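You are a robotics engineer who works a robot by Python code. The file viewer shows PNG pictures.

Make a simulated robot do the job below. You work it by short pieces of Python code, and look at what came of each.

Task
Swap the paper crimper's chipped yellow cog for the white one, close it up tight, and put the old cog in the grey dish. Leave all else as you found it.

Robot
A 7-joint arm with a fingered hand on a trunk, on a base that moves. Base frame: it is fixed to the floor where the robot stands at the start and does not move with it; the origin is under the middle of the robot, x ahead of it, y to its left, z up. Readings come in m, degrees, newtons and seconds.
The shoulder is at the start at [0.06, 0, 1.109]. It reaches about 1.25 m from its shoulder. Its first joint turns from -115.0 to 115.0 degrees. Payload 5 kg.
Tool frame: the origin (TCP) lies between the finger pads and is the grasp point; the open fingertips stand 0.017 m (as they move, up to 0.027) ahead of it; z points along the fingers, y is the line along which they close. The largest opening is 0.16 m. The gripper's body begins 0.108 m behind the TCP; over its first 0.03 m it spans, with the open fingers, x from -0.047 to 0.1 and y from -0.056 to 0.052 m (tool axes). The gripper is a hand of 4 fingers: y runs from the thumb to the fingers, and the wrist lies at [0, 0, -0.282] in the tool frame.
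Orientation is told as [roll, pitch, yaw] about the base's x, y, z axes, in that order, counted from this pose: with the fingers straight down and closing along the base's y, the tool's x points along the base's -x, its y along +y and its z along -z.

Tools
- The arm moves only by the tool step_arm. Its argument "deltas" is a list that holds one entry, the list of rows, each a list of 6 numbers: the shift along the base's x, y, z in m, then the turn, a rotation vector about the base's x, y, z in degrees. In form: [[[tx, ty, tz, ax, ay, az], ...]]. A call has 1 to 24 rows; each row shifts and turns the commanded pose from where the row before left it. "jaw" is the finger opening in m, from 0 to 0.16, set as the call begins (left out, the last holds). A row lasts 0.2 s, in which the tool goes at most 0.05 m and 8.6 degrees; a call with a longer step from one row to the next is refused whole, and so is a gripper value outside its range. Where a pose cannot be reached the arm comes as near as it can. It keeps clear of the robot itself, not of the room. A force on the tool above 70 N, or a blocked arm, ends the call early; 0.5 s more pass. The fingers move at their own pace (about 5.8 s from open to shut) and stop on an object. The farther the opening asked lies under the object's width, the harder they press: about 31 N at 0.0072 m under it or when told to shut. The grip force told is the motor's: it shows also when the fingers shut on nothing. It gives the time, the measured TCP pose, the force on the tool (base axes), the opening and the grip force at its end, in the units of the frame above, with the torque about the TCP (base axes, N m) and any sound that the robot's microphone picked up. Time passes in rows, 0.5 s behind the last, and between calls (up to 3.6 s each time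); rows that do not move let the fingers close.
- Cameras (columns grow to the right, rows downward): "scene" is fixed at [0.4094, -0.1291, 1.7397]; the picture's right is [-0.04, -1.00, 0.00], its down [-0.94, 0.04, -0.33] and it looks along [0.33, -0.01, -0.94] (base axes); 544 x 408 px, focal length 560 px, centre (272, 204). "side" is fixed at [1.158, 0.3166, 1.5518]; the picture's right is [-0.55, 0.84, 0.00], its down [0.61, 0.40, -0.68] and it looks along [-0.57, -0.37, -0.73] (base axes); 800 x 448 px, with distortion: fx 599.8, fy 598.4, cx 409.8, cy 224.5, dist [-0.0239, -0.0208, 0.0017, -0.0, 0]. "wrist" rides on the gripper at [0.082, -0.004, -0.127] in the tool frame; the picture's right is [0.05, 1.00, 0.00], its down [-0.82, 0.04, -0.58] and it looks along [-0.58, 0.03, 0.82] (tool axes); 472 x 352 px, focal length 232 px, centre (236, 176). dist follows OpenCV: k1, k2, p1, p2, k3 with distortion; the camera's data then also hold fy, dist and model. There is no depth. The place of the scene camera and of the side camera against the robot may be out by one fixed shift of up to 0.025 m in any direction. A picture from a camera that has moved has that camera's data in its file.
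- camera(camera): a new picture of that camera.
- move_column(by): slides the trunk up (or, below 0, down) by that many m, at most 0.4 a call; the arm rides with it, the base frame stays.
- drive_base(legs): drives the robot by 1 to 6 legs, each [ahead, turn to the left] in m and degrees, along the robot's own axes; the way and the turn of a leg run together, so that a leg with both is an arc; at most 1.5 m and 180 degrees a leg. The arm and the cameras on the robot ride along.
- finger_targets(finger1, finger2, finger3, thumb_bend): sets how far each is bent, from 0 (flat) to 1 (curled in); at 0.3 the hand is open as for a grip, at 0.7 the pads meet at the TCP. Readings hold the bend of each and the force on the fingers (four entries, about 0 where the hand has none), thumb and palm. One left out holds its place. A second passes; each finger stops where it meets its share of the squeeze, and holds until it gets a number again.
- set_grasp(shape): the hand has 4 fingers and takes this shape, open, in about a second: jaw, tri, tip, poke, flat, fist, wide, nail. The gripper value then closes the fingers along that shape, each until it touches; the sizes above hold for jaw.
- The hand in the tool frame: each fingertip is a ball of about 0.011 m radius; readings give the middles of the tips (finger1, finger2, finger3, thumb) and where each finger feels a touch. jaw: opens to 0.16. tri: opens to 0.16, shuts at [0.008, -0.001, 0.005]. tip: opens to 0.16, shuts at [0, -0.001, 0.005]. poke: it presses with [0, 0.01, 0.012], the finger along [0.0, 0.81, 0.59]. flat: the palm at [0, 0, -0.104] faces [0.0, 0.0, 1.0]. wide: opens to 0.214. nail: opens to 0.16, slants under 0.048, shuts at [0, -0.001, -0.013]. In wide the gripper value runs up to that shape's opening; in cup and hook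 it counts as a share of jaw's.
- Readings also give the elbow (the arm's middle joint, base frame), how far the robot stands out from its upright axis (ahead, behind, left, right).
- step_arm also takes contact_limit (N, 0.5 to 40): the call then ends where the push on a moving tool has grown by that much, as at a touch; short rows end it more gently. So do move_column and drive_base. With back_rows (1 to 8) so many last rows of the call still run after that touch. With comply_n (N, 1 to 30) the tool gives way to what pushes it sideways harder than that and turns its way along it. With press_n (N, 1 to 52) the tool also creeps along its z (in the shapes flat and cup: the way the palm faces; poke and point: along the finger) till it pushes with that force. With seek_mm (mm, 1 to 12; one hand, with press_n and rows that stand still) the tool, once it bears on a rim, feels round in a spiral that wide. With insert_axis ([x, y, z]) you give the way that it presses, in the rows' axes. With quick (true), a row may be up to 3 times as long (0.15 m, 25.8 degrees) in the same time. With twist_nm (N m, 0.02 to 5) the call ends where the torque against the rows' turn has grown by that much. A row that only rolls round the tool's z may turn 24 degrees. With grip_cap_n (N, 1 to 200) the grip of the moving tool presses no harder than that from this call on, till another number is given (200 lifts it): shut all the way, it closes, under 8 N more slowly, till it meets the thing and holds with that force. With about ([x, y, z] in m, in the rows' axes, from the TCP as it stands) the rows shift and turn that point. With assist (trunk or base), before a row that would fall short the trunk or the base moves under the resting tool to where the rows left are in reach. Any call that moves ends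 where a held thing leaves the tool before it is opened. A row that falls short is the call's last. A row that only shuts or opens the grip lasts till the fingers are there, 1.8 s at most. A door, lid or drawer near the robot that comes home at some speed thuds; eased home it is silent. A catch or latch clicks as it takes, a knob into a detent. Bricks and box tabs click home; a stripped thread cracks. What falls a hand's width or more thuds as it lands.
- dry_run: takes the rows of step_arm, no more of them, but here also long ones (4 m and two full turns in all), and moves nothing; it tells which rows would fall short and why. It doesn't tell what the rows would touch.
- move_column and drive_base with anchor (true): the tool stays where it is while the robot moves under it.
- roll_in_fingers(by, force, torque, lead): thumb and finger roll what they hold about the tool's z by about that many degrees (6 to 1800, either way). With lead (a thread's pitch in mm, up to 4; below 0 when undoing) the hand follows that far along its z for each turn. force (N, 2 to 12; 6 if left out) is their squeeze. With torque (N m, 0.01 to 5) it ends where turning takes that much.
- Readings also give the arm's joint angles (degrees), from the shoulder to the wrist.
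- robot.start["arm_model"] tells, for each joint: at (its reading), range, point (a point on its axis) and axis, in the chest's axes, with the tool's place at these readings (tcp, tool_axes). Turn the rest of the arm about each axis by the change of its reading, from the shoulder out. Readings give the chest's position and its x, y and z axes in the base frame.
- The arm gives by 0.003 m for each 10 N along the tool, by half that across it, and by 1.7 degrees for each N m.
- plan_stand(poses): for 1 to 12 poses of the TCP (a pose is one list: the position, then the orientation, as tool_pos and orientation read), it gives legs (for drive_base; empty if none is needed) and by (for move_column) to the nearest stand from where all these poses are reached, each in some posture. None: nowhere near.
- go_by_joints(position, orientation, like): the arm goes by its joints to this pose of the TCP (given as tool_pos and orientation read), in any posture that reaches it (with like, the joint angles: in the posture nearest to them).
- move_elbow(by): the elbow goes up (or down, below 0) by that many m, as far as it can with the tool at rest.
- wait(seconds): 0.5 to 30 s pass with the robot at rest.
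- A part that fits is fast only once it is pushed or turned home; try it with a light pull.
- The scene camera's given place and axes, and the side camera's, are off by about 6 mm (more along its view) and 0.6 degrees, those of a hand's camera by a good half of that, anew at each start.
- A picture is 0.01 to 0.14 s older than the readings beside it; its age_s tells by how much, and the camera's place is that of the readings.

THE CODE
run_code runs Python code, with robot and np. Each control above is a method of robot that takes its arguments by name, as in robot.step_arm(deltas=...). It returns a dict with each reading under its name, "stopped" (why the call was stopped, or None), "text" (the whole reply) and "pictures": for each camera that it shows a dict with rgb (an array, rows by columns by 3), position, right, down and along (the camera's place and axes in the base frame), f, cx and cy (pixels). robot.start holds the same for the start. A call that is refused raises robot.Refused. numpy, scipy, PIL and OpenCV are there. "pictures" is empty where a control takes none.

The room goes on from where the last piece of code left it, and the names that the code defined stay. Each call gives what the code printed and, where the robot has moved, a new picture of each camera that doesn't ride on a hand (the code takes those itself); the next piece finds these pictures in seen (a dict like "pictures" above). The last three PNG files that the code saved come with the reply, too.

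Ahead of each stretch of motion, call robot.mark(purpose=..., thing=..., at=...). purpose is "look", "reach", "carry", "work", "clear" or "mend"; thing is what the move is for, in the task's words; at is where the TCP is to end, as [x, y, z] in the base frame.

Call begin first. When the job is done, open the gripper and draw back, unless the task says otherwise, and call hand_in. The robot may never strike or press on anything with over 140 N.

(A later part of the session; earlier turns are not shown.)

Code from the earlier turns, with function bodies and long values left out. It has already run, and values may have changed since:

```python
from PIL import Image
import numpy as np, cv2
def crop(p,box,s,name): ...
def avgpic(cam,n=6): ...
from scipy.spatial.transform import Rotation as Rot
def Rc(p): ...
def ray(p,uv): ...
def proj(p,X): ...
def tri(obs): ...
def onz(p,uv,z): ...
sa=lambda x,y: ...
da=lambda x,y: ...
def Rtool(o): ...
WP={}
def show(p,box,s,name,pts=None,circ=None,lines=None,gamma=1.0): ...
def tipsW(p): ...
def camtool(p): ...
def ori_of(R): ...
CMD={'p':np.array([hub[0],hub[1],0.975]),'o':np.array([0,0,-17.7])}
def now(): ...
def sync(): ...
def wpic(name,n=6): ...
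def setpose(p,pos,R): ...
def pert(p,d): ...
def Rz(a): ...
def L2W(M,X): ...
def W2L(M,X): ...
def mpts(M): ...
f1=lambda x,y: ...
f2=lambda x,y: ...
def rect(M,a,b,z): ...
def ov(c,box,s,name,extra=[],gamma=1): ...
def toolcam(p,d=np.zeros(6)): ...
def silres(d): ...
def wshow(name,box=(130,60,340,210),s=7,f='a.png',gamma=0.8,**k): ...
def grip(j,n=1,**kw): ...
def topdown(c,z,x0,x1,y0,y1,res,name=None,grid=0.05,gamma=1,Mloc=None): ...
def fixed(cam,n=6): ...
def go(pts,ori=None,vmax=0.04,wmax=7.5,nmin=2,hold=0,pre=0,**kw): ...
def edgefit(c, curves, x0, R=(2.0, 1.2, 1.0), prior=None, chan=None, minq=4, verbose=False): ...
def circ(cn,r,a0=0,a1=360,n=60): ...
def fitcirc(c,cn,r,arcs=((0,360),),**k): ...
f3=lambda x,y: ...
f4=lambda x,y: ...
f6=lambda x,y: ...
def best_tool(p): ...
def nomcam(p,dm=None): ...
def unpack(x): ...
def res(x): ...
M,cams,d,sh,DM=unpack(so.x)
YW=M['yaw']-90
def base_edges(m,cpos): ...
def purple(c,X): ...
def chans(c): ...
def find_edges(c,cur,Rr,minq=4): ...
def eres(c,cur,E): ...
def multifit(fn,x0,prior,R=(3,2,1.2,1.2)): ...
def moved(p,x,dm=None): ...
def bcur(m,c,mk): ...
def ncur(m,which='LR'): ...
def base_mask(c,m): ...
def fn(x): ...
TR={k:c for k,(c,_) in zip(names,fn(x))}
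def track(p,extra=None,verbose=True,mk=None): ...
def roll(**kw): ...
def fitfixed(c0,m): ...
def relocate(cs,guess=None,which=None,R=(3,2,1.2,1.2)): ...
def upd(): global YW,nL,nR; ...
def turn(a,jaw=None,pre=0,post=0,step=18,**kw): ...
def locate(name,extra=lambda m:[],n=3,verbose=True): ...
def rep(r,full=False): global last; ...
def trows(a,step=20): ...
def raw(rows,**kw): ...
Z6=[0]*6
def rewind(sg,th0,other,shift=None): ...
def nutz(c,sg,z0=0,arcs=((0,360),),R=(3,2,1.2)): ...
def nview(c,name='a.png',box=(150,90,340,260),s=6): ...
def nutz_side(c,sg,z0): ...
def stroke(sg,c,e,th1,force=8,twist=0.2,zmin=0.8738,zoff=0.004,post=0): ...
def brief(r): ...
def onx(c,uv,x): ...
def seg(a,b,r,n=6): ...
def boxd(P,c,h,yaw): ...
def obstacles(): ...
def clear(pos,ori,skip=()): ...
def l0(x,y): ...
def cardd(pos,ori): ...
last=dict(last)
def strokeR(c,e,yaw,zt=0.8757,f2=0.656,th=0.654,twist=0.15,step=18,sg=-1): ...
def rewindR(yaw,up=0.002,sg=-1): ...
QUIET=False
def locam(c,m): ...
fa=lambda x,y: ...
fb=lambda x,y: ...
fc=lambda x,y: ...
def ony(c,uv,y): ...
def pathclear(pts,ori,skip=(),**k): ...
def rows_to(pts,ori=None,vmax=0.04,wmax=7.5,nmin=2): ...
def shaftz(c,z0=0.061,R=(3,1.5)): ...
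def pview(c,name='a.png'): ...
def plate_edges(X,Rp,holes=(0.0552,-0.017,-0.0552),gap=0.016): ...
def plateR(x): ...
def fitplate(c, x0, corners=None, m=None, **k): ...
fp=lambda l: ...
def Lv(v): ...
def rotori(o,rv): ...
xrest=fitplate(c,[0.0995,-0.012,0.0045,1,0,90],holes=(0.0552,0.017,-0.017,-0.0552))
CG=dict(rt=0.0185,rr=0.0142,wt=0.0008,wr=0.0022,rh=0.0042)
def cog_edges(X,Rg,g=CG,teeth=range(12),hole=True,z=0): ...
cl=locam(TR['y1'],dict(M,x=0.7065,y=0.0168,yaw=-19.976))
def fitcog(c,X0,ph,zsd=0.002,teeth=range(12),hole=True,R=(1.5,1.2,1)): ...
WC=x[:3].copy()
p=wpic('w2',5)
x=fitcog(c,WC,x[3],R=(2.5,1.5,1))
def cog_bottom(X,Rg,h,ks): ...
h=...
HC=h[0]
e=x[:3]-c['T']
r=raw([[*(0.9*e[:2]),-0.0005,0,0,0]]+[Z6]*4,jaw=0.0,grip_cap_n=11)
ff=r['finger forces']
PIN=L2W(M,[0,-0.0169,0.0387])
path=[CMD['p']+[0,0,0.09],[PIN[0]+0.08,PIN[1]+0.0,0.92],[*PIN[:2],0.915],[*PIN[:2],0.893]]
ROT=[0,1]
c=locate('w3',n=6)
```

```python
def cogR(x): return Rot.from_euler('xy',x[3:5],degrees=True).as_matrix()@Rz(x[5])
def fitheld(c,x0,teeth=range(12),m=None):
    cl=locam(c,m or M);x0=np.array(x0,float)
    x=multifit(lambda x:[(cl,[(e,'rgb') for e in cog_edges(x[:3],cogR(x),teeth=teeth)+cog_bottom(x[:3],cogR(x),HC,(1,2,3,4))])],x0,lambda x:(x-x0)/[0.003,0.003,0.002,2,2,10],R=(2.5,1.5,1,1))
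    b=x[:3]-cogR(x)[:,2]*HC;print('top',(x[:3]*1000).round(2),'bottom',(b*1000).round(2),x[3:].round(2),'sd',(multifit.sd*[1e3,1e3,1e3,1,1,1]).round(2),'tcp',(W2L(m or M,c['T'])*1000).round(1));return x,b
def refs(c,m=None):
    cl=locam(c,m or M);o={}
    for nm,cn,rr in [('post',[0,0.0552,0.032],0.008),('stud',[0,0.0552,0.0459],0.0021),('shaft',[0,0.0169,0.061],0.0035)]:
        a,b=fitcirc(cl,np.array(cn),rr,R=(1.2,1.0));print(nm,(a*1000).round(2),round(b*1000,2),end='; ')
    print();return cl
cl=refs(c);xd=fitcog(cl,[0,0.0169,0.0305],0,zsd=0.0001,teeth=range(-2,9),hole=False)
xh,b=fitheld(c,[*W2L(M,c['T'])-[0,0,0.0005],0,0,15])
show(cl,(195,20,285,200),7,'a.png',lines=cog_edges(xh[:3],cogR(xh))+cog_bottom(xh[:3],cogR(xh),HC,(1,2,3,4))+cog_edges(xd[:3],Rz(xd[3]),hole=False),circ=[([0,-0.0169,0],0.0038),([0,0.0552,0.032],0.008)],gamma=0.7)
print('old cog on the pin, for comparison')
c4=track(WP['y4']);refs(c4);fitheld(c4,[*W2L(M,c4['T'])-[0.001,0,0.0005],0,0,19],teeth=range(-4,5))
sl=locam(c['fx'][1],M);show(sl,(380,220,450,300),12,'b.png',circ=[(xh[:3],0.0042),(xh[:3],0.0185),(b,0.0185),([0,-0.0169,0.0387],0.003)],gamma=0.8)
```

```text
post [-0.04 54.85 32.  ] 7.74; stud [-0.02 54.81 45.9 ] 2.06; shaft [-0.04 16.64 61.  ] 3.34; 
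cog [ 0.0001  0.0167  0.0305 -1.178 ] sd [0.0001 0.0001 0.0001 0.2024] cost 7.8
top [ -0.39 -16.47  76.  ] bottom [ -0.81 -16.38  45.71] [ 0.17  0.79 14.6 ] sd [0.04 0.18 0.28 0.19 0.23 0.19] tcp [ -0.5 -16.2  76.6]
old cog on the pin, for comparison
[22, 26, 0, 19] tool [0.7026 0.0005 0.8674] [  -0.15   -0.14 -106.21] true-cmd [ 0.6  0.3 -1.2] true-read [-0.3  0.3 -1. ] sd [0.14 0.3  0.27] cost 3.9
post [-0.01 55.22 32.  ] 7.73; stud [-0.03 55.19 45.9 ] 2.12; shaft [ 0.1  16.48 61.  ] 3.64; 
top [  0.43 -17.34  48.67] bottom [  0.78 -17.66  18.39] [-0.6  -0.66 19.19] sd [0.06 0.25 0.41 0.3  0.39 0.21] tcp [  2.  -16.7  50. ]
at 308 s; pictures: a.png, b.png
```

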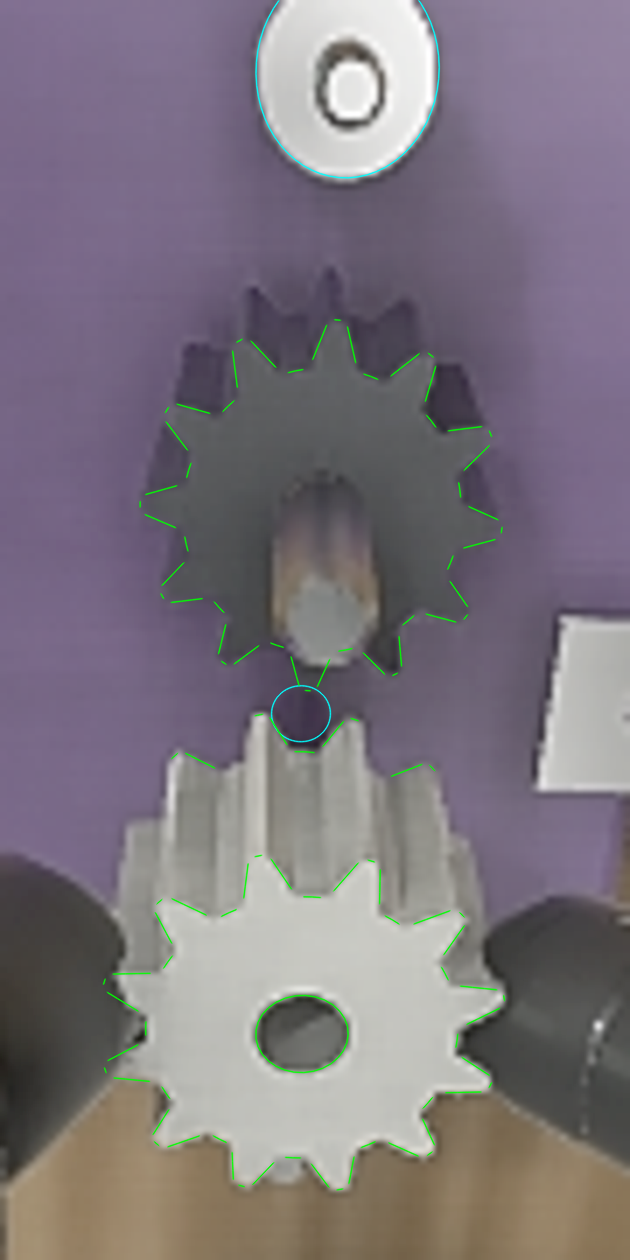

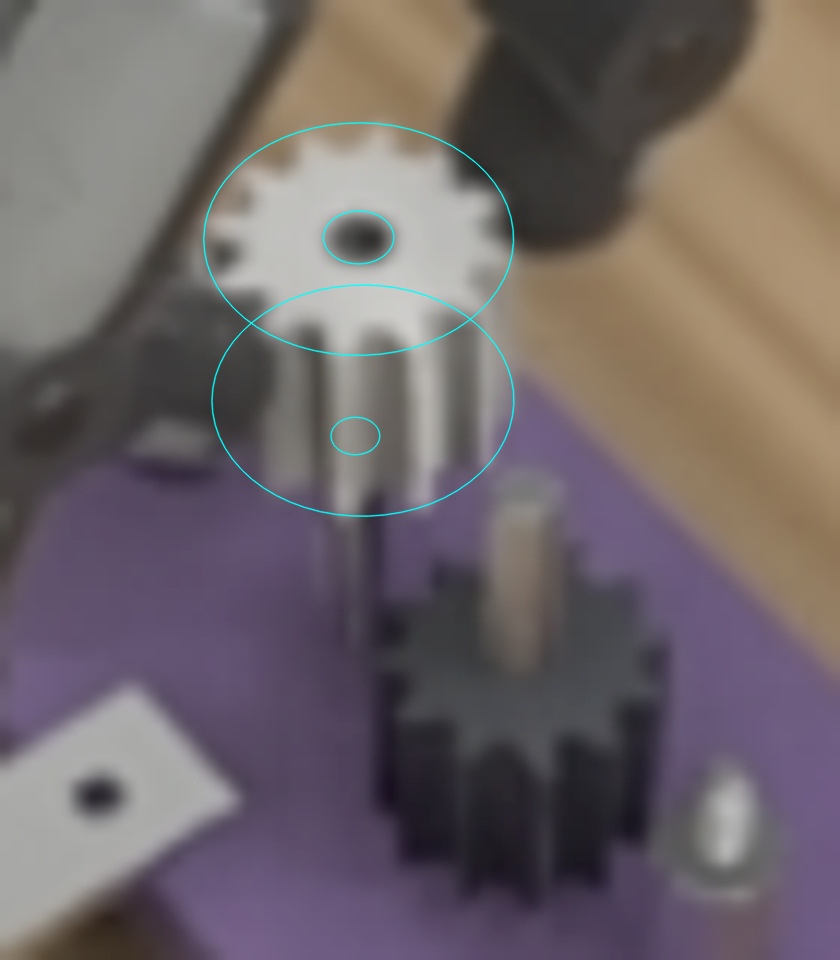

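```python
d=Lv([0.0006,-0.0009,0])
r=go([CMD['p']+d+[0,0,-0.003],CMD['p']+d+[0,0,-0.02]],rotori(CMD['o'],Lv([0,-0.4,1.6])),vmax=0.002,contact_limit=2.5,hold=2)
c=locate('w4',n=4);CMD['p']=c['T'].copy();refs(c);xh,b=fitheld(c,[*W2L(M,c['T'])-[0,0,0.0005],0,0,16]);pview(c)
```

```text
time_s: 311.3 | tool_pos: [0.7014, -0.0008, 0.8744] | orientation: [0.1, 0.2, -108.6] | contact_force: [0.3, 1.2, -0.3] | mean force: [-0.14, 0.37, -0.03] | ft_torque: [0.0, 0.03, 0.02] | gripper_width: 0.0287 | grip_force: 11.1 | finger forces: [0.1, 10.4, 0.0, 0.1, 11.2, 0.1] | fingertips: [[0.0299, 0.0996, 0.0029], [-0.0005, 0.0249, 0.0058], [-0.03, 0.0944, 0.0045], [0.0001, -0.0276, 0.0043]] | touch: [-, [0.0002, 0.018, 0.0058], -, [0.0004, -0.0164, 0.0039]]
  cmd [0.7007 0.0007 0.8741] [   0.4      -0.0049 -108.4027] cam [0.7008 0.0014 0.8755] [   0.06    0.15 -108.65]
crimper [  0.7063   0.0166 -19.9811] moved [-0.1 -0.2 -0.1] tool [ 0.7008 -0.0001  0.8746] [   0.1    0.2 -108.6] true-cmd [ 0.1 -0.8  0.5] true-read [-0.6  0.7  0.2] cost 12
post [ 0.03 55.44 32.  ] 7.75; stud [ 0.03 55.41 45.9 ] 2.09; shaft [ 0.42 16.7  61.  ] 3.63; 
top [  0.58 -17.93  56.59] bottom [  0.32 -17.09  26.32] [ 1.59  0.49 16.22] sd [0.05 0.18 0.29 0.2  0.27 0.18] tcp [  0.6 -17.6  57.2]
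at 311 s; pictures: scene, side, a.png
```

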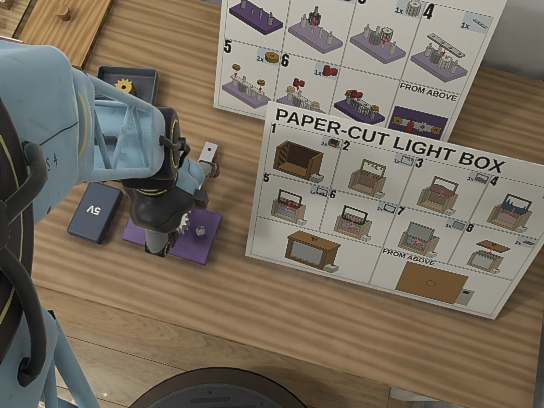

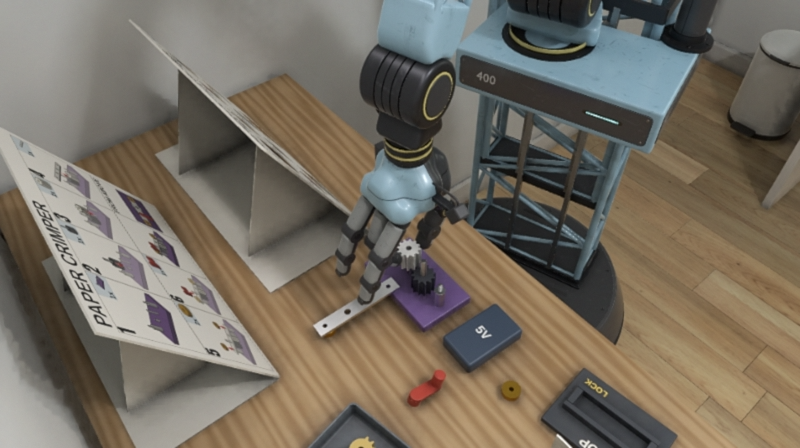

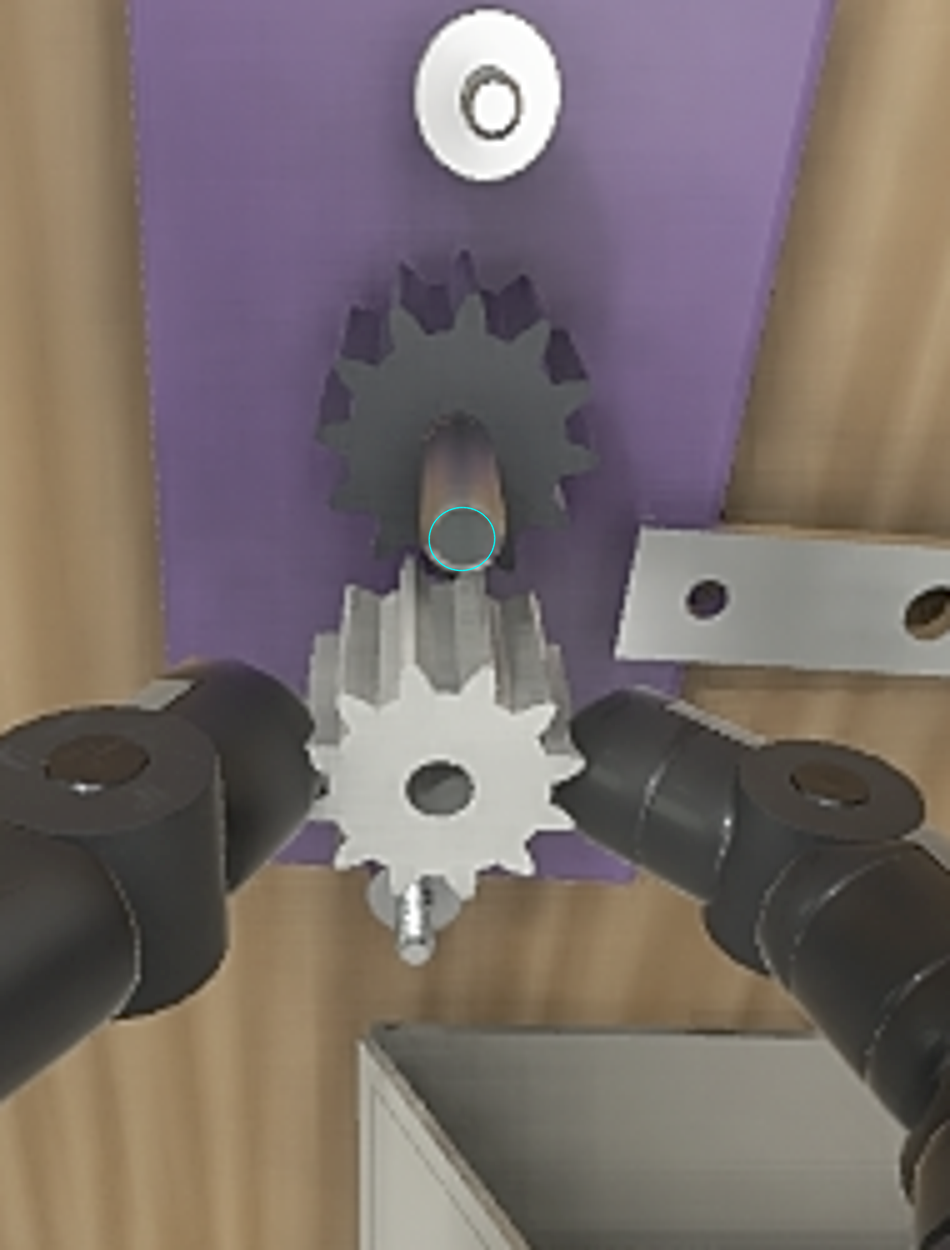

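```python
import inspect
print(ROT, QUIET)
p=wpic('w_in',3)
Image.fromarray(p['rgb']).resize((1416,1056),Image.BICUBIC).save('a.png')
s=fixed('side',3);Image.fromarray(s['rgb']).resize((1600,896),Image.BICUBIC).save('b.png')
```

```text
[0, 1] False
at 311 s; pictures: a.png, b.png
```

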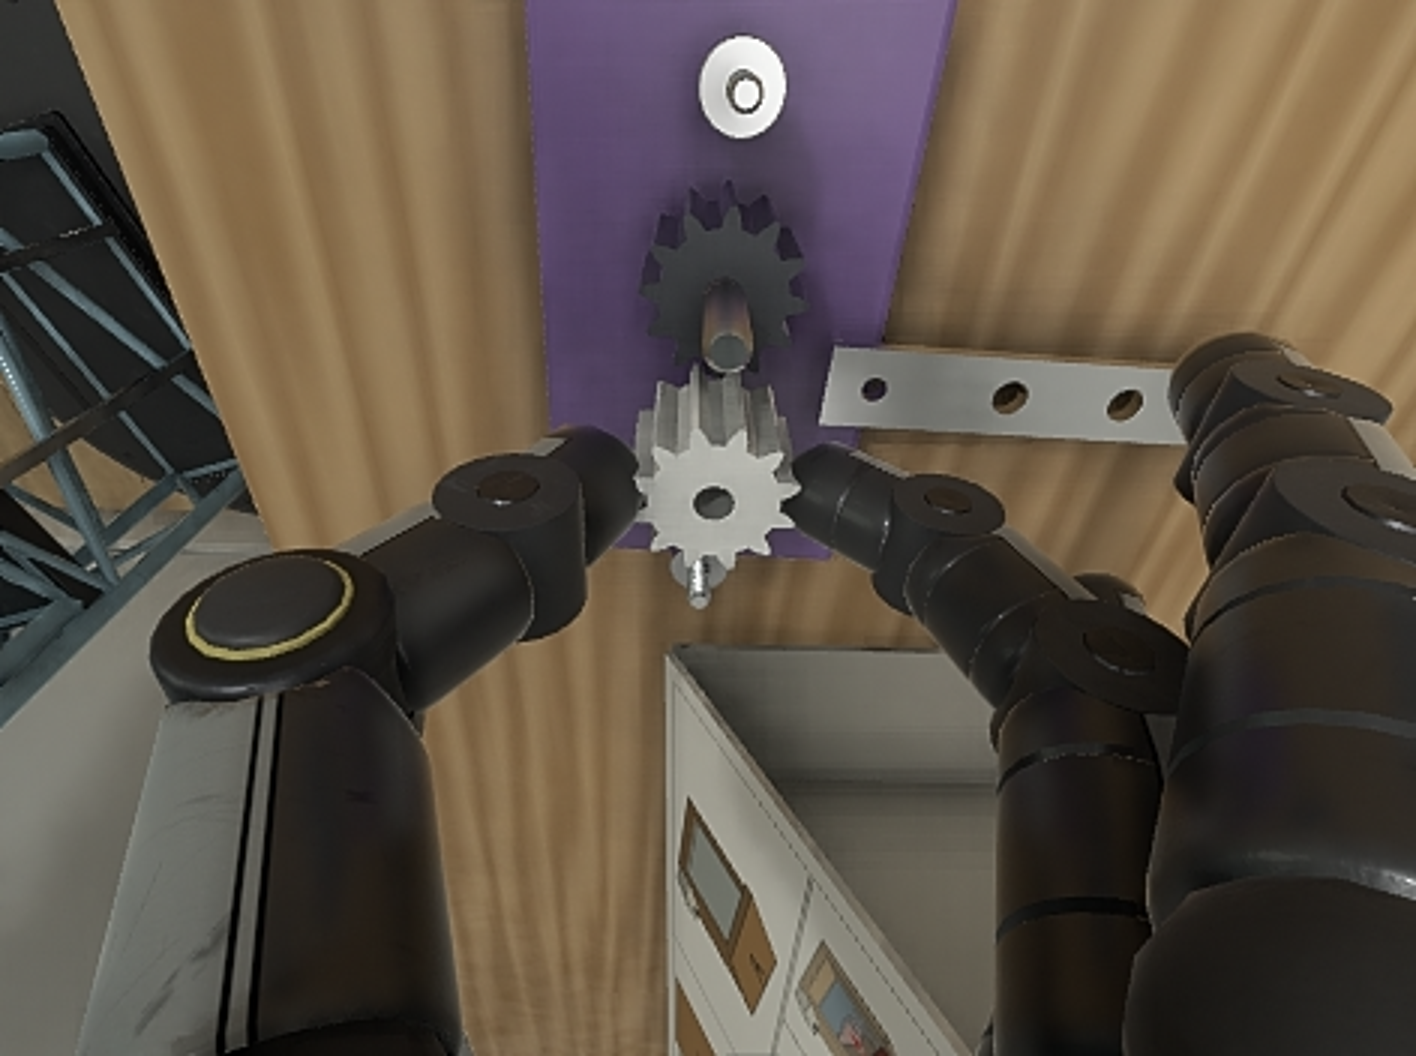

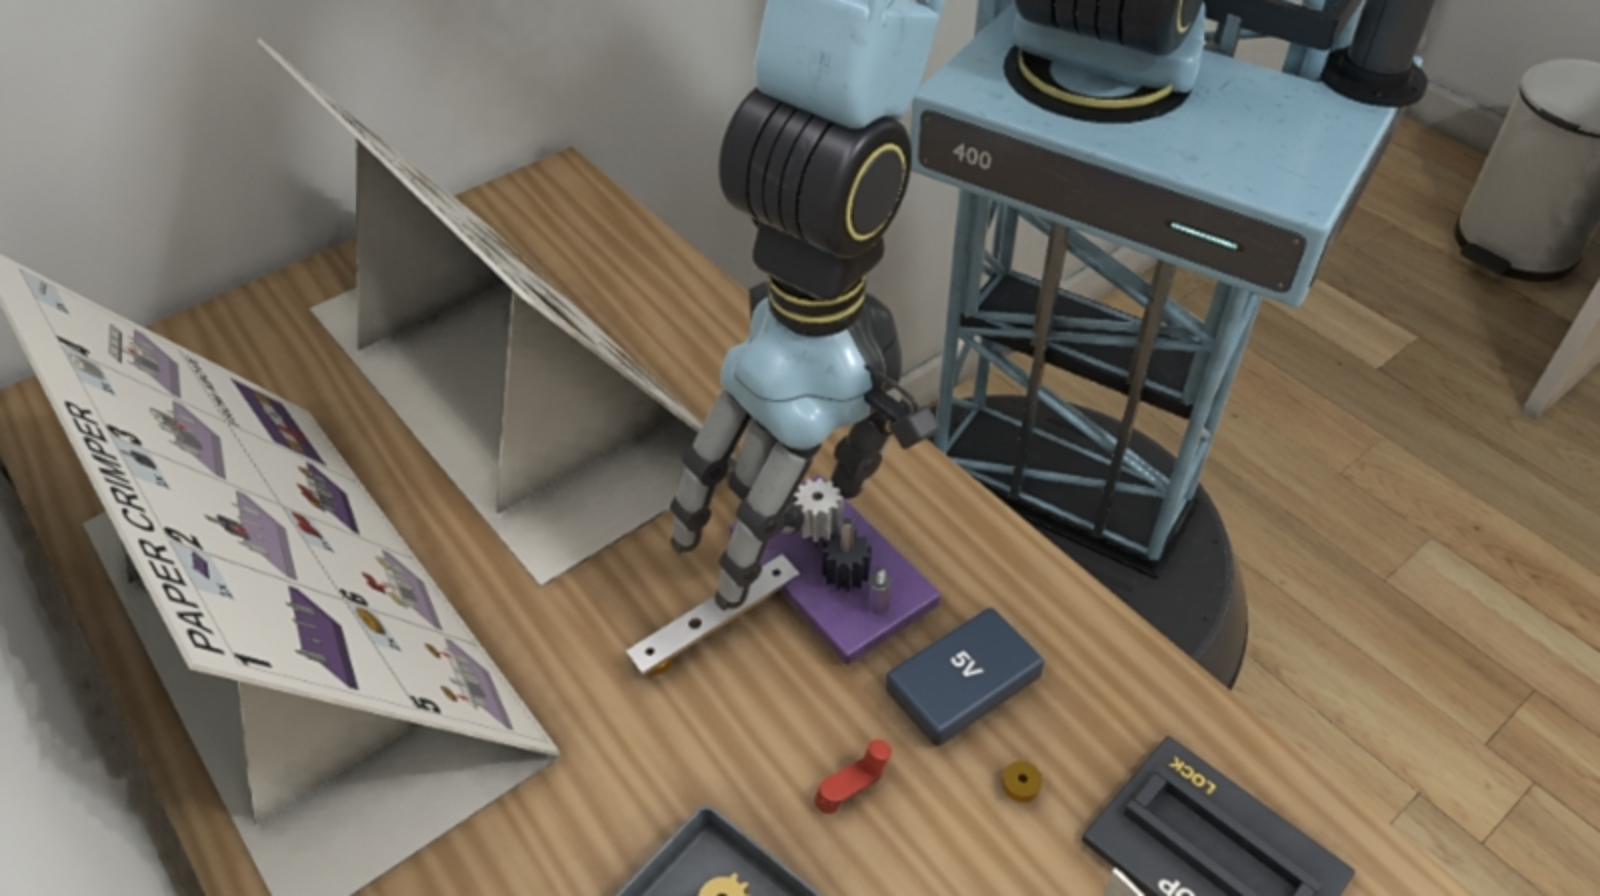

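```python
tg=L2W(M,[0.0002,-0.0169,0.0310]);print(tg)
robot.mark(purpose='carry',thing='white cog',at=[float(a) for a in tg])
ROT=[0,1]
r=go([tg],vmax=0.005,contact_limit=4,hold=2)
c=locate('w_dn')
show(c,(150,60,340,260),5,'a.png',gamma=0.8,circ=[(L2W(M,[0,-0.0169,0.0305]),0.0185)])
print(W2L(M,c['T'])*1000)
```

```text
[0.7007 0.0007 0.8485]
time_s: 313.5 | tool_pos: [0.701, 0.0007, 0.849] | orientation: [0.1, 0.2, -108.6] | contact_force: [0.1, 0.0, 0.6] | mean force: [-0.05, 0.41, -0.51] | ft_torque: [-0.01, -0.05, 0.0] | gripper_width: 0.0282 | grip_force: 11.0 | finger forces: [0.1, 10.6, 0.1, 0.0, 11.0, 0.1] | fingertips: [[0.0299, 0.0996, 0.0029], [-0.0005, 0.0249, 0.0058], [-0.03, 0.0944, 0.0045], [0.0001, -0.0276, 0.0043]] | touch: [-, [-0.0011, 0.0178, 0.0064], -, [0.0003, -0.0183, 0.0038]]
  cmd [0.7007 0.0007 0.8485] [   0.4      -0.0049 -108.4027] cam [0.7007 0.0009 0.8497] [   0.16    0.08 -108.56]
crimper [  0.7063   0.0167 -19.945 ] moved [0.1 0.1 0. ] tool [0.701  0.0006 0.849 ] [   0.1    0.1 -108.6] true-cmd [ 0.3 -0.1  0.5] true-read [-0.  -0.1 -0. ] cost 13
[  0.4515 -16.9984  31.512 ]
at 314 s; pictures: scene, side, a.png
```

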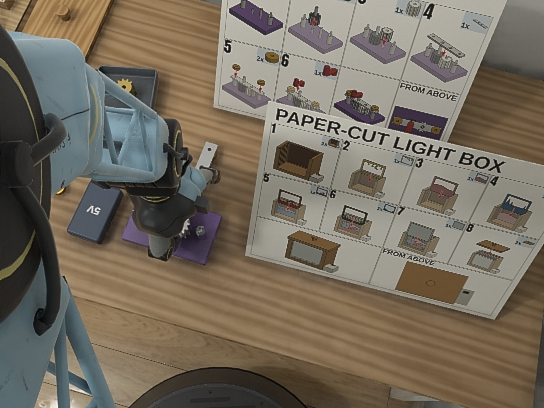

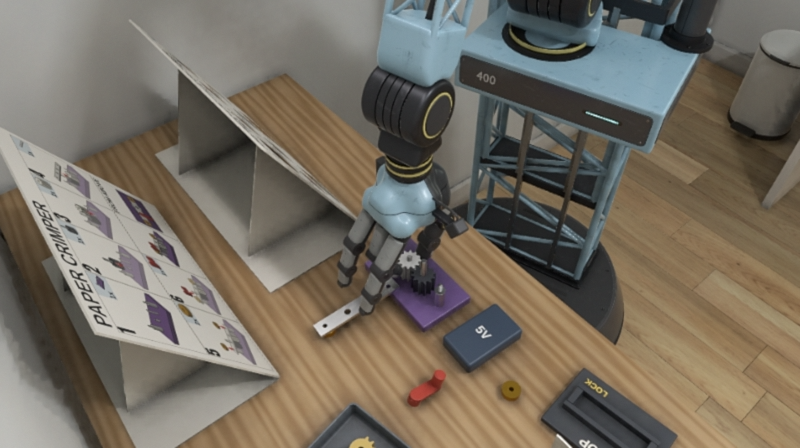

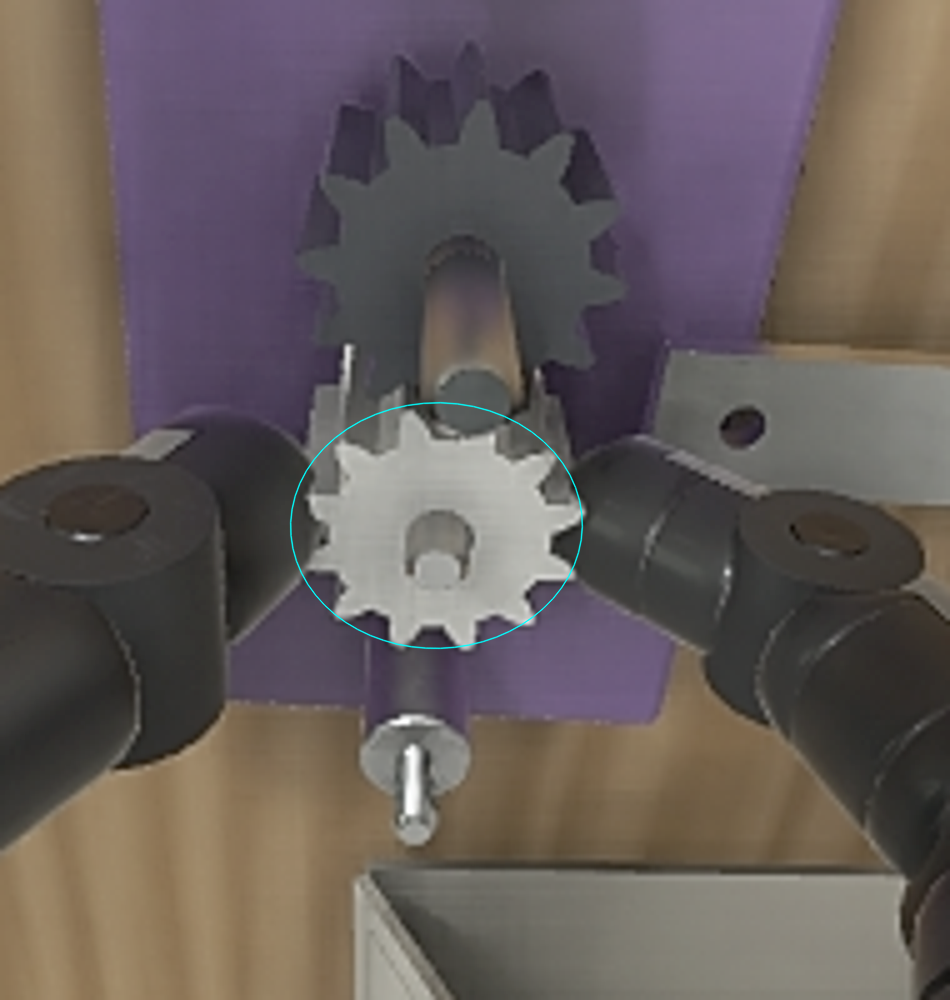

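```python
r=raw([[0,0,-0.001,0,0,0],[0,0,-0.001,0,0,0],[0,0,-0.0005,0,0,0],Z6,Z6],contact_limit=5)
c=locate('w_dn2')
show(c,(150,60,340,260),5,'a.png',gamma=0.8,circ=[(L2W(M,[0,-0.0169,0.0305]),0.0185)])
print(W2L(M,c['T'])*1000)
print(xrest)
```

```text
time_s: 314.7 | tool_pos: [0.7019, -0.0013, 0.849] | orientation: [0.1, 0.2, -108.6] | contact_force: [-0.8, 1.1, 2.2] | ft_torque: [0.01, 0.01, 0.03] | gripper_width: 0.0281 | grip_force: 11.1 | finger forces: [0.1, 11.0, 0.0, 0.0, 11.8, 0.0] | fingertips: [[0.0299, 0.0996, 0.0029], [-0.0005, 0.0249, 0.0058], [-0.03, 0.0944, 0.0045], [0.0001, -0.0276, 0.0043]] | touch: [-, [0.0, 0.0177, 0.0061], -, [-0.0004, -0.018, 0.0044]] | stopped in row 4: the force on the tool changed by as much as was asked; the commanded pose now lies on the row's line, as far along as the tool got
crimper [  0.7063   0.0166 -19.9295] moved [-0.  -0.1  0. ] tool [0.7009 0.0003 0.8483] [   0.2    0.2 -108.6] true-cmd [-1.   1.6 -0.7] true-read [-1.   1.6 -0.7] cost 13
[  0.5182 -17.2048  30.7774]
[ 0.0992 -0.0126  0.003   3.1458  0.3451 89.2791]
at 315 s; pictures: scene, side, a.png
```

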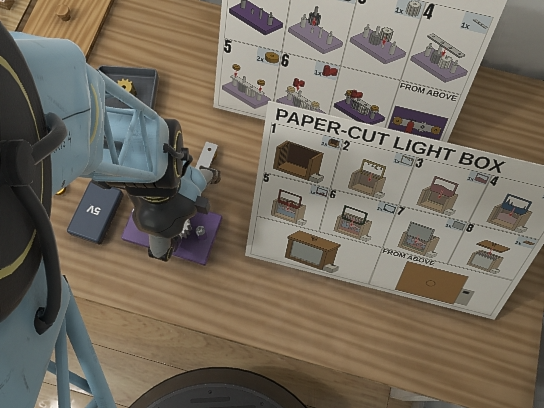

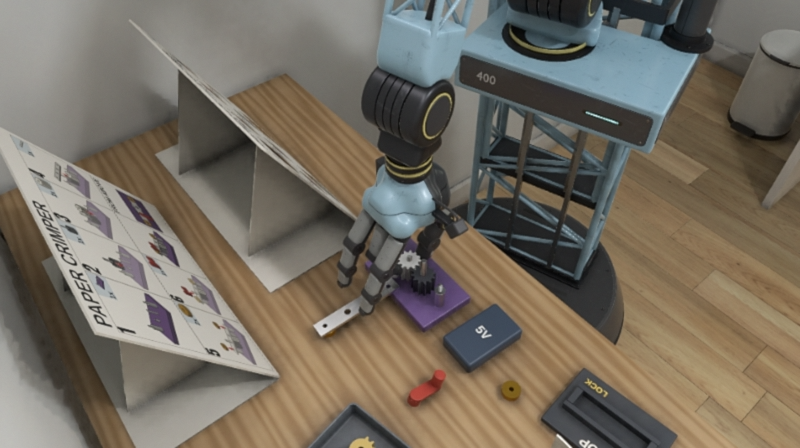

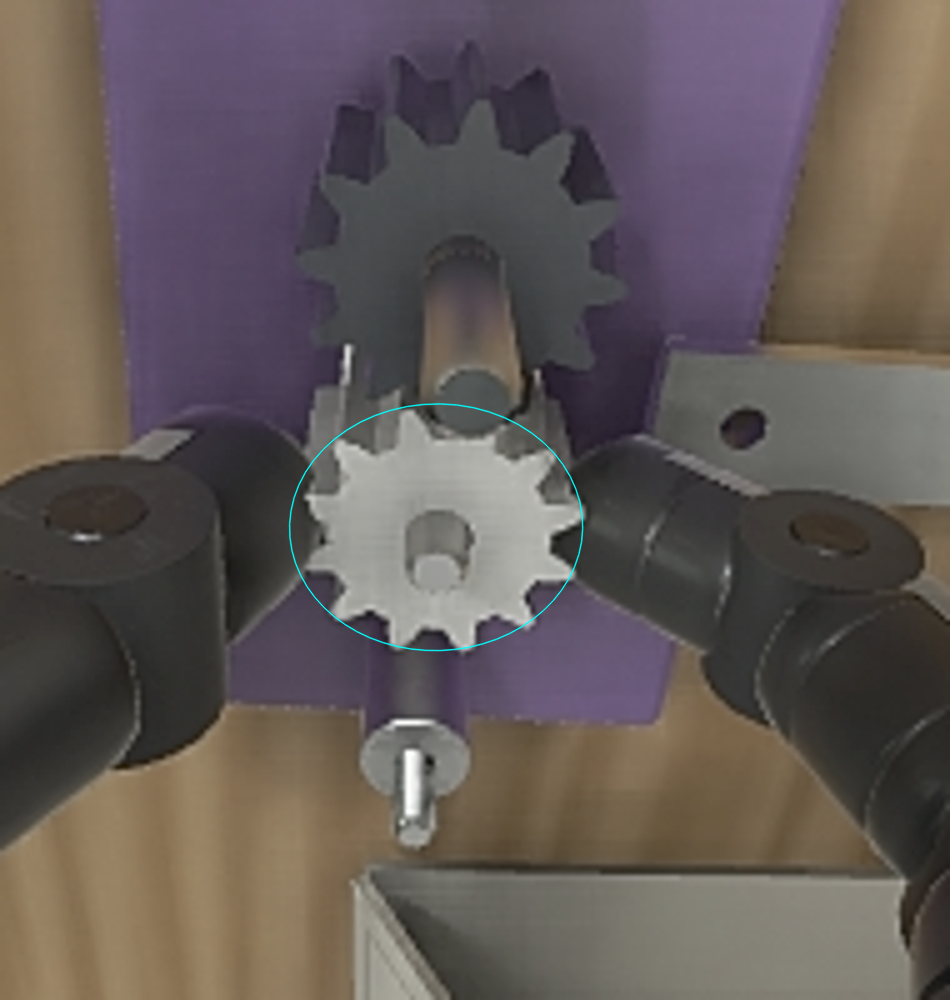

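```python
print(obstacles())
print(list(WP.keys()))
CMD['p']=c['T'].copy()
pg=L2W(M,xrest[:3]);print(pg)
ROT=[0.25,0.9]
pts=[CMD['p']+[0,0,0.03],CMD['p']+[0.012,-0.004,0.05],[pg[0]-0.02,pg[1]+0.006,0.895],[pg[0],pg[1],0.875],[pg[0],pg[1],0.852]]
pathclear(pts,[0,0,M['yaw']-0.7],vmax=0.03)
print(len(rows_to(pts,[0,0,M['yaw']-0.7],vmax=0.03)))
```

```text
{'base': (array([0.7063, 0.0166, 0.8105]), [0.045, 0.075, 0.007], np.float64(-19.929503861716192)), 'works': (array([0.7063, 0.0166, 0.8425]), [0.016, 0.069, 0.025], np.float64(-19.929503861716192)), 'shaft': (array([0.7121, 0.0326, 0.8675]), [0.004, 0.004, 0.012], np.float64(-19.929503861716192)), 'dish': ([0.968, 0.107, 0.8200000000000001], [0.042, 0.055, 0.016], -6), 'battery': ([0.738, 0.147, 0.8140000000000001], [0.05, 0.032, 0.01], -23), 'crank': ([0.846, 0.123, 0.8190000000000001], [0.03, 0.009, 0.015], -19), 'card1': (array([ 0.6897, -0.3237,  0.9375]), [0.11, 0.2, 0.135], -17.8), 'rack': ([0.97, 0.36, 0.8740000000000001], [0.09, 0.08, 0.07], -20), 'lid': ([1.12, 0.235, 0.809], [0.08, 0.07, 0.005], -18), 'card2_0': (array([ 0.9723, -0.2779,  0.8255]), [0.1, 0.2, 0.022], -17.8), 'card2_1': (array([ 0.9961, -0.2855,  0.8695]), [0.1, 0.2, 0.022], -17.8), 'card2_2': (array([ 1.0199, -0.2932,  0.9135]), [0.1, 0.2, 0.022], -17.8), 'card2_3': (array([ 1.0437, -0.3008,  0.9575]), [0.1, 0.2, 0.022], -17.8), 'card2_4': (array([ 1.0675, -0.3085,  1.0015]), [0.1, 0.2, 0.022], -17.8), 'card2_5': (array([ 1.0913, -0.3161,  1.0455]), [0.1, 0.2, 0.022], -17.8)}
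['c1', 'c1b', 'c2', 'c3', 'c4', 'c5', 'c6', 'c7', 'c8', 'n1', 'n2', 'n3', 'n4', 'n5', 'n6', 'n7', 'n8', 's', 'nLg', 'nLl', 'nLp0', 'nLp', 'r1', 'r2', 'r3', 'r4', 'r5', 'r6', 'r7', 'r8', 'm1', 'm2', 'm3', 'm4', 'm5', 'nRl', 'nRp0', 'nRp', 'p1', 'p2', 'p3', 'p4', 'p5', 'p6', 'p7', 'p8', 'p9', 'y1', 'y2', 'y3', 'y4', 'y5', 'd1', 'd2', 'd3', 'w1', 'w2', 'w3', 'w4', 'w_in', 'w_dn', 'w_dn2']
[ 0.7952 -0.0291  0.8205]
[('works', 0), ('works', 0), ('works', 0), ('works', 0), ('works', 2), ('works', 6), ('works', 11), ('works', 12), ('works', 12), ('works', 11), ('works', 12), ('works', 18), ('works', 26), ('works', 35), ('card1', 42), ('card1', 39), ('card1', 40), ('base', 40), ('base', 32), ('base', 27), ('base', 25)]
21
at 315 s; pictures: none, as the robot has not moved
```

```python
robot.mark(purpose='clear',thing='white cog',at=[float(a) for a in CMD['p']])
r=raw([Z6,Z6],jaw=0.044)
robot.mark(purpose='reach',thing='bridge plate',at=[float(pg[0]),float(pg[1]),0.8258])
r=go(pts,[0,0,M['yaw']-0.7],vmax=0.03)
ROT=[0,1]
c=locate('q1')
x=fitplate(c,xrest,holes=(0.0552,0.017,-0.017,-0.0552))
show(c,(100,0,400,300),3.5,'a.png',gamma=0.8,lines=plate_edges(x[:3],plateR(x)) and [L2W(M,e) for e in plate_edges(x[:3],plateR(x),holes=(0.0552,0.017,-0.017,-0.0552))])
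```

```text
time_s: 316.7 | tool_pos: [0.7019, -0.0014, 0.8485] | orientation: [0.1, 0.2, -108.6] | contact_force: [0.3, 1.4, 0.2] | mean force: [-0.09, 0.27, 0.63] | ft_torque: [0.04, 0.05, 0.02] | gripper_width: 0.0429 | grip_force: 0.0 | finger forces: [0.0, 0.0, 0.0, 0.0, 0.0, 0.0] | fingertips: [[0.0302, 0.122, -0.0123], [0.0003, 0.0337, 0.0071], [-0.0299, 0.1233, -0.0154], [0.0003, -0.035, 0.0043]]
time_s: 321.3 | tool_pos: [0.7948, -0.0321, 0.8509] | orientation: [-0.3, 0.3, -20.8] | contact_force: [0.2, 1.1, 0.3] | ft_torque: [0.02, -0.02, 0.04] | gripper_width: 0.0429 | grip_force: 0.1 | finger forces: [0.0, 0.1, 0.0, 0.0, 0.0, 0.0] | fingertips: [[0.0301, 0.1243, -0.0153], [0.0003, 0.0337, 0.0071], [-0.0301, 0.1238, -0.0143], [0.0003, -0.035, 0.0043]]
  cmd [ 0.7952 -0.0291  0.852 ] [  0.       0.     -20.6295] cam [ 0.7944 -0.0293  0.8525] [ -0.34   0.24 -20.86]
crimper [  0.7063   0.0165 -19.9621] moved [ 0.  -0.1 -0. ] tool [ 0.7947 -0.0313  0.8505] [ -0.3   0.3 -20.8] true-cmd [-0.5 -2.2 -1.5] true-read [-0.1  0.8 -0.4] cost 7
plate [ 98.92 -12.39   3.07] [ 3.19  0.14 89.26] sd [0.1  0.04 0.31 0.23 1.18 0.08] cost 19.5 tcp [ 99.4 -14.8  33. ]
at 321 s; pictures: scene, side, a.png
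```

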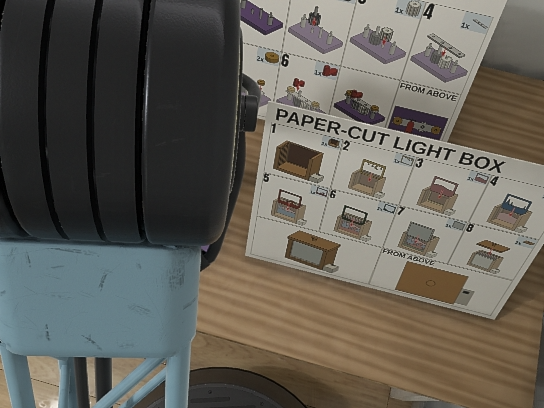

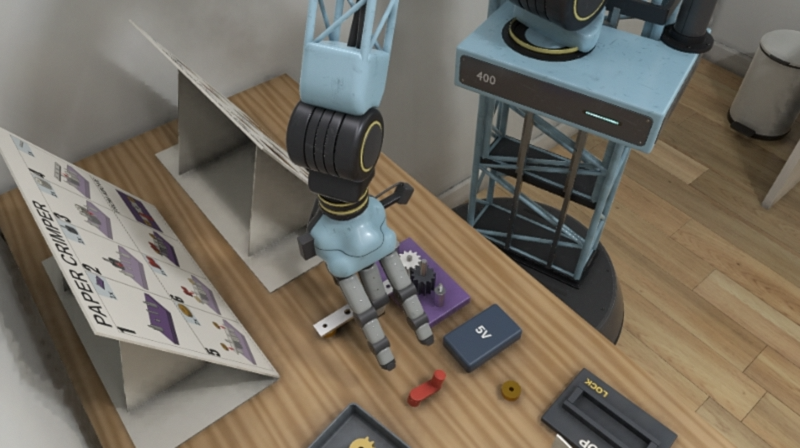

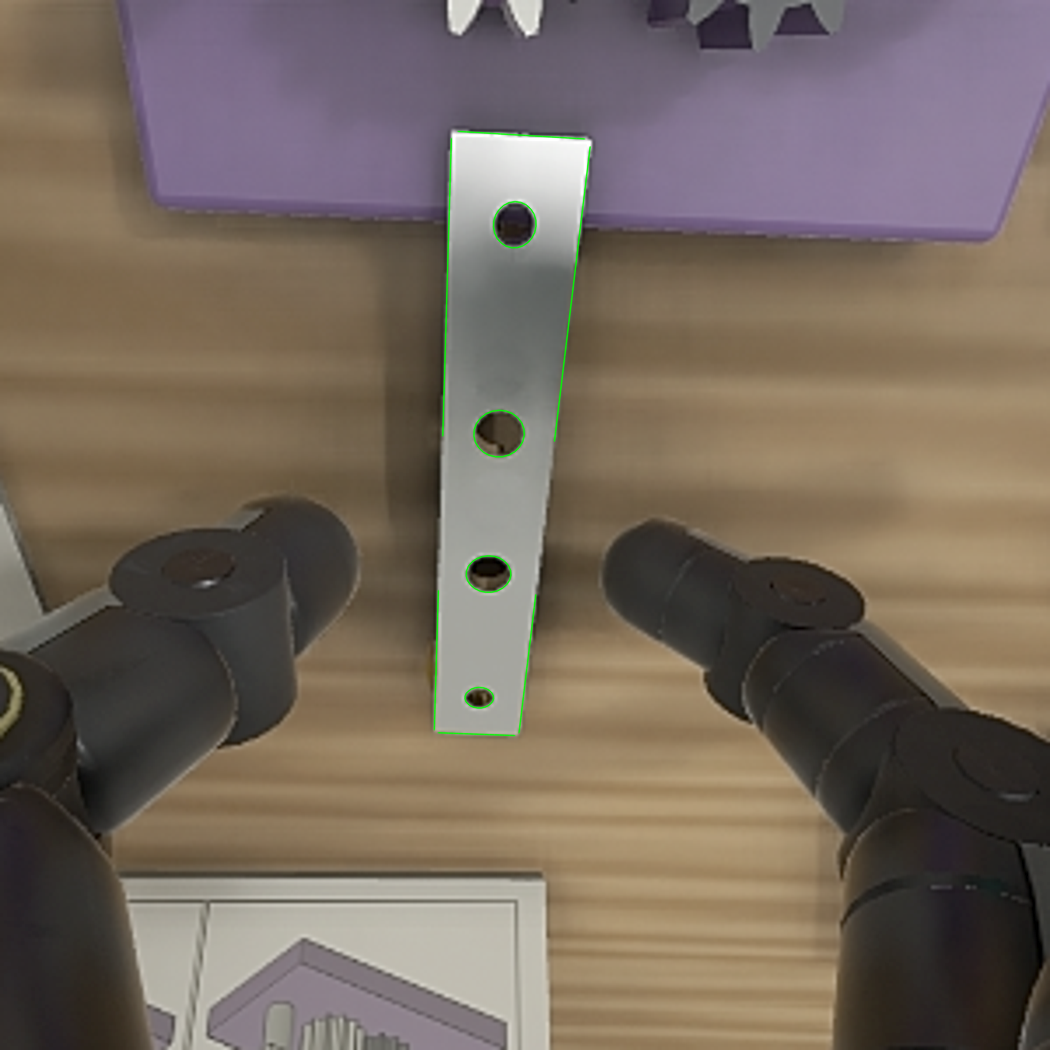

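```python
CMD['p']=c['T'].copy();CMD['o']=ori_of(c['R'])
xq=x.copy()
nrm=Lv(plateR(x)[:,2]) if len(inspect.signature(Lv).parameters)==1 else None
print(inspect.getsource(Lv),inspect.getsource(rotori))
```

```text
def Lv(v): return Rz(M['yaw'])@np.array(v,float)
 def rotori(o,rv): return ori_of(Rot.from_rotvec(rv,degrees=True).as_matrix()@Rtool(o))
at 321 s; pictures: none, as the robot has not moved
```

```python
nrm=Lv(plateR([0,0,0,3.17,0,89.27])[:,2])
og=rotori([0,0,M['yaw']-0.73],Lv([0,3.17,0]))
tg=L2W(M,[0.099,-0.0124,0.003])+nrm*0.0052
print(tg,og,clear(tg,og,skip=('base','works')),cardd(tg,og))
r=go([tg],og,vmax=0.008,jaw=0.034,contact_limit=4)
c=locate('q2')
x=fitplate(c,xq,holes=(0.0552,0.017,-0.017,-0.0552))
show(c,(100,0,400,300),3.5,'a.png',gamma=0.8,lines=[L2W(M,e) for e in plate_edges(x[:3],plateR(x),holes=(0.0552,0.017,-0.017,-0.0552))])
print('plate in tool',(c['R'].T@(L2W(M,x[:3])-c['T'])*1000).round(2))
```

```text
[ 0.7954 -0.0291  0.8257] [ -0.0404   3.1697 -20.6932] [('crank', 14), ('battery', 27), ('card1', 32)] (56, 64)
time_s: 323.0 | tool_pos: [0.7969, -0.0268, 0.8255] | orientation: [0.1, 3.1, -20.7] | contact_force: [0.1, -0.4, 1.0] | ft_torque: [-0.02, -0.02, 0.01] | gripper_width: 0.0339 | grip_force: 0.2 | finger forces: [0.0, 0.1, 0.1, 0.0, 0.0, 0.1] | fingertips: [[0.0301, 0.1225, -0.0119], [0.001, 0.0271, 0.0059], [-0.03, 0.125, -0.0154], [0.0001, -0.0299, 0.004]]
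  cmd [ 0.7954 -0.0291  0.8257] [ -0.0404   3.1697 -20.6932] cam [ 0.7955 -0.0261  0.8278] [  0.1    2.99 -20.6 ]
crimper [  0.7063   0.0163 -19.9104] moved [ 0.  -0.2  0.1] tool [ 0.7959 -0.0275  0.8258] [  0.1   3.  -20.7] true-cmd [0.5 1.6 0.1] true-read [-1.  -0.7  0.3] cost 7
plate [ 99.02 -12.33   3.07] [ 3.16  1.07 89.31] sd [0.07 0.04 0.23 0.18 0.97 0.07] cost 21.3 tcp [ 99.1 -10.7   8.3]
plate in tool [-0.21 -1.64  5.21]
at 323 s; pictures: scene, side, a.png
```

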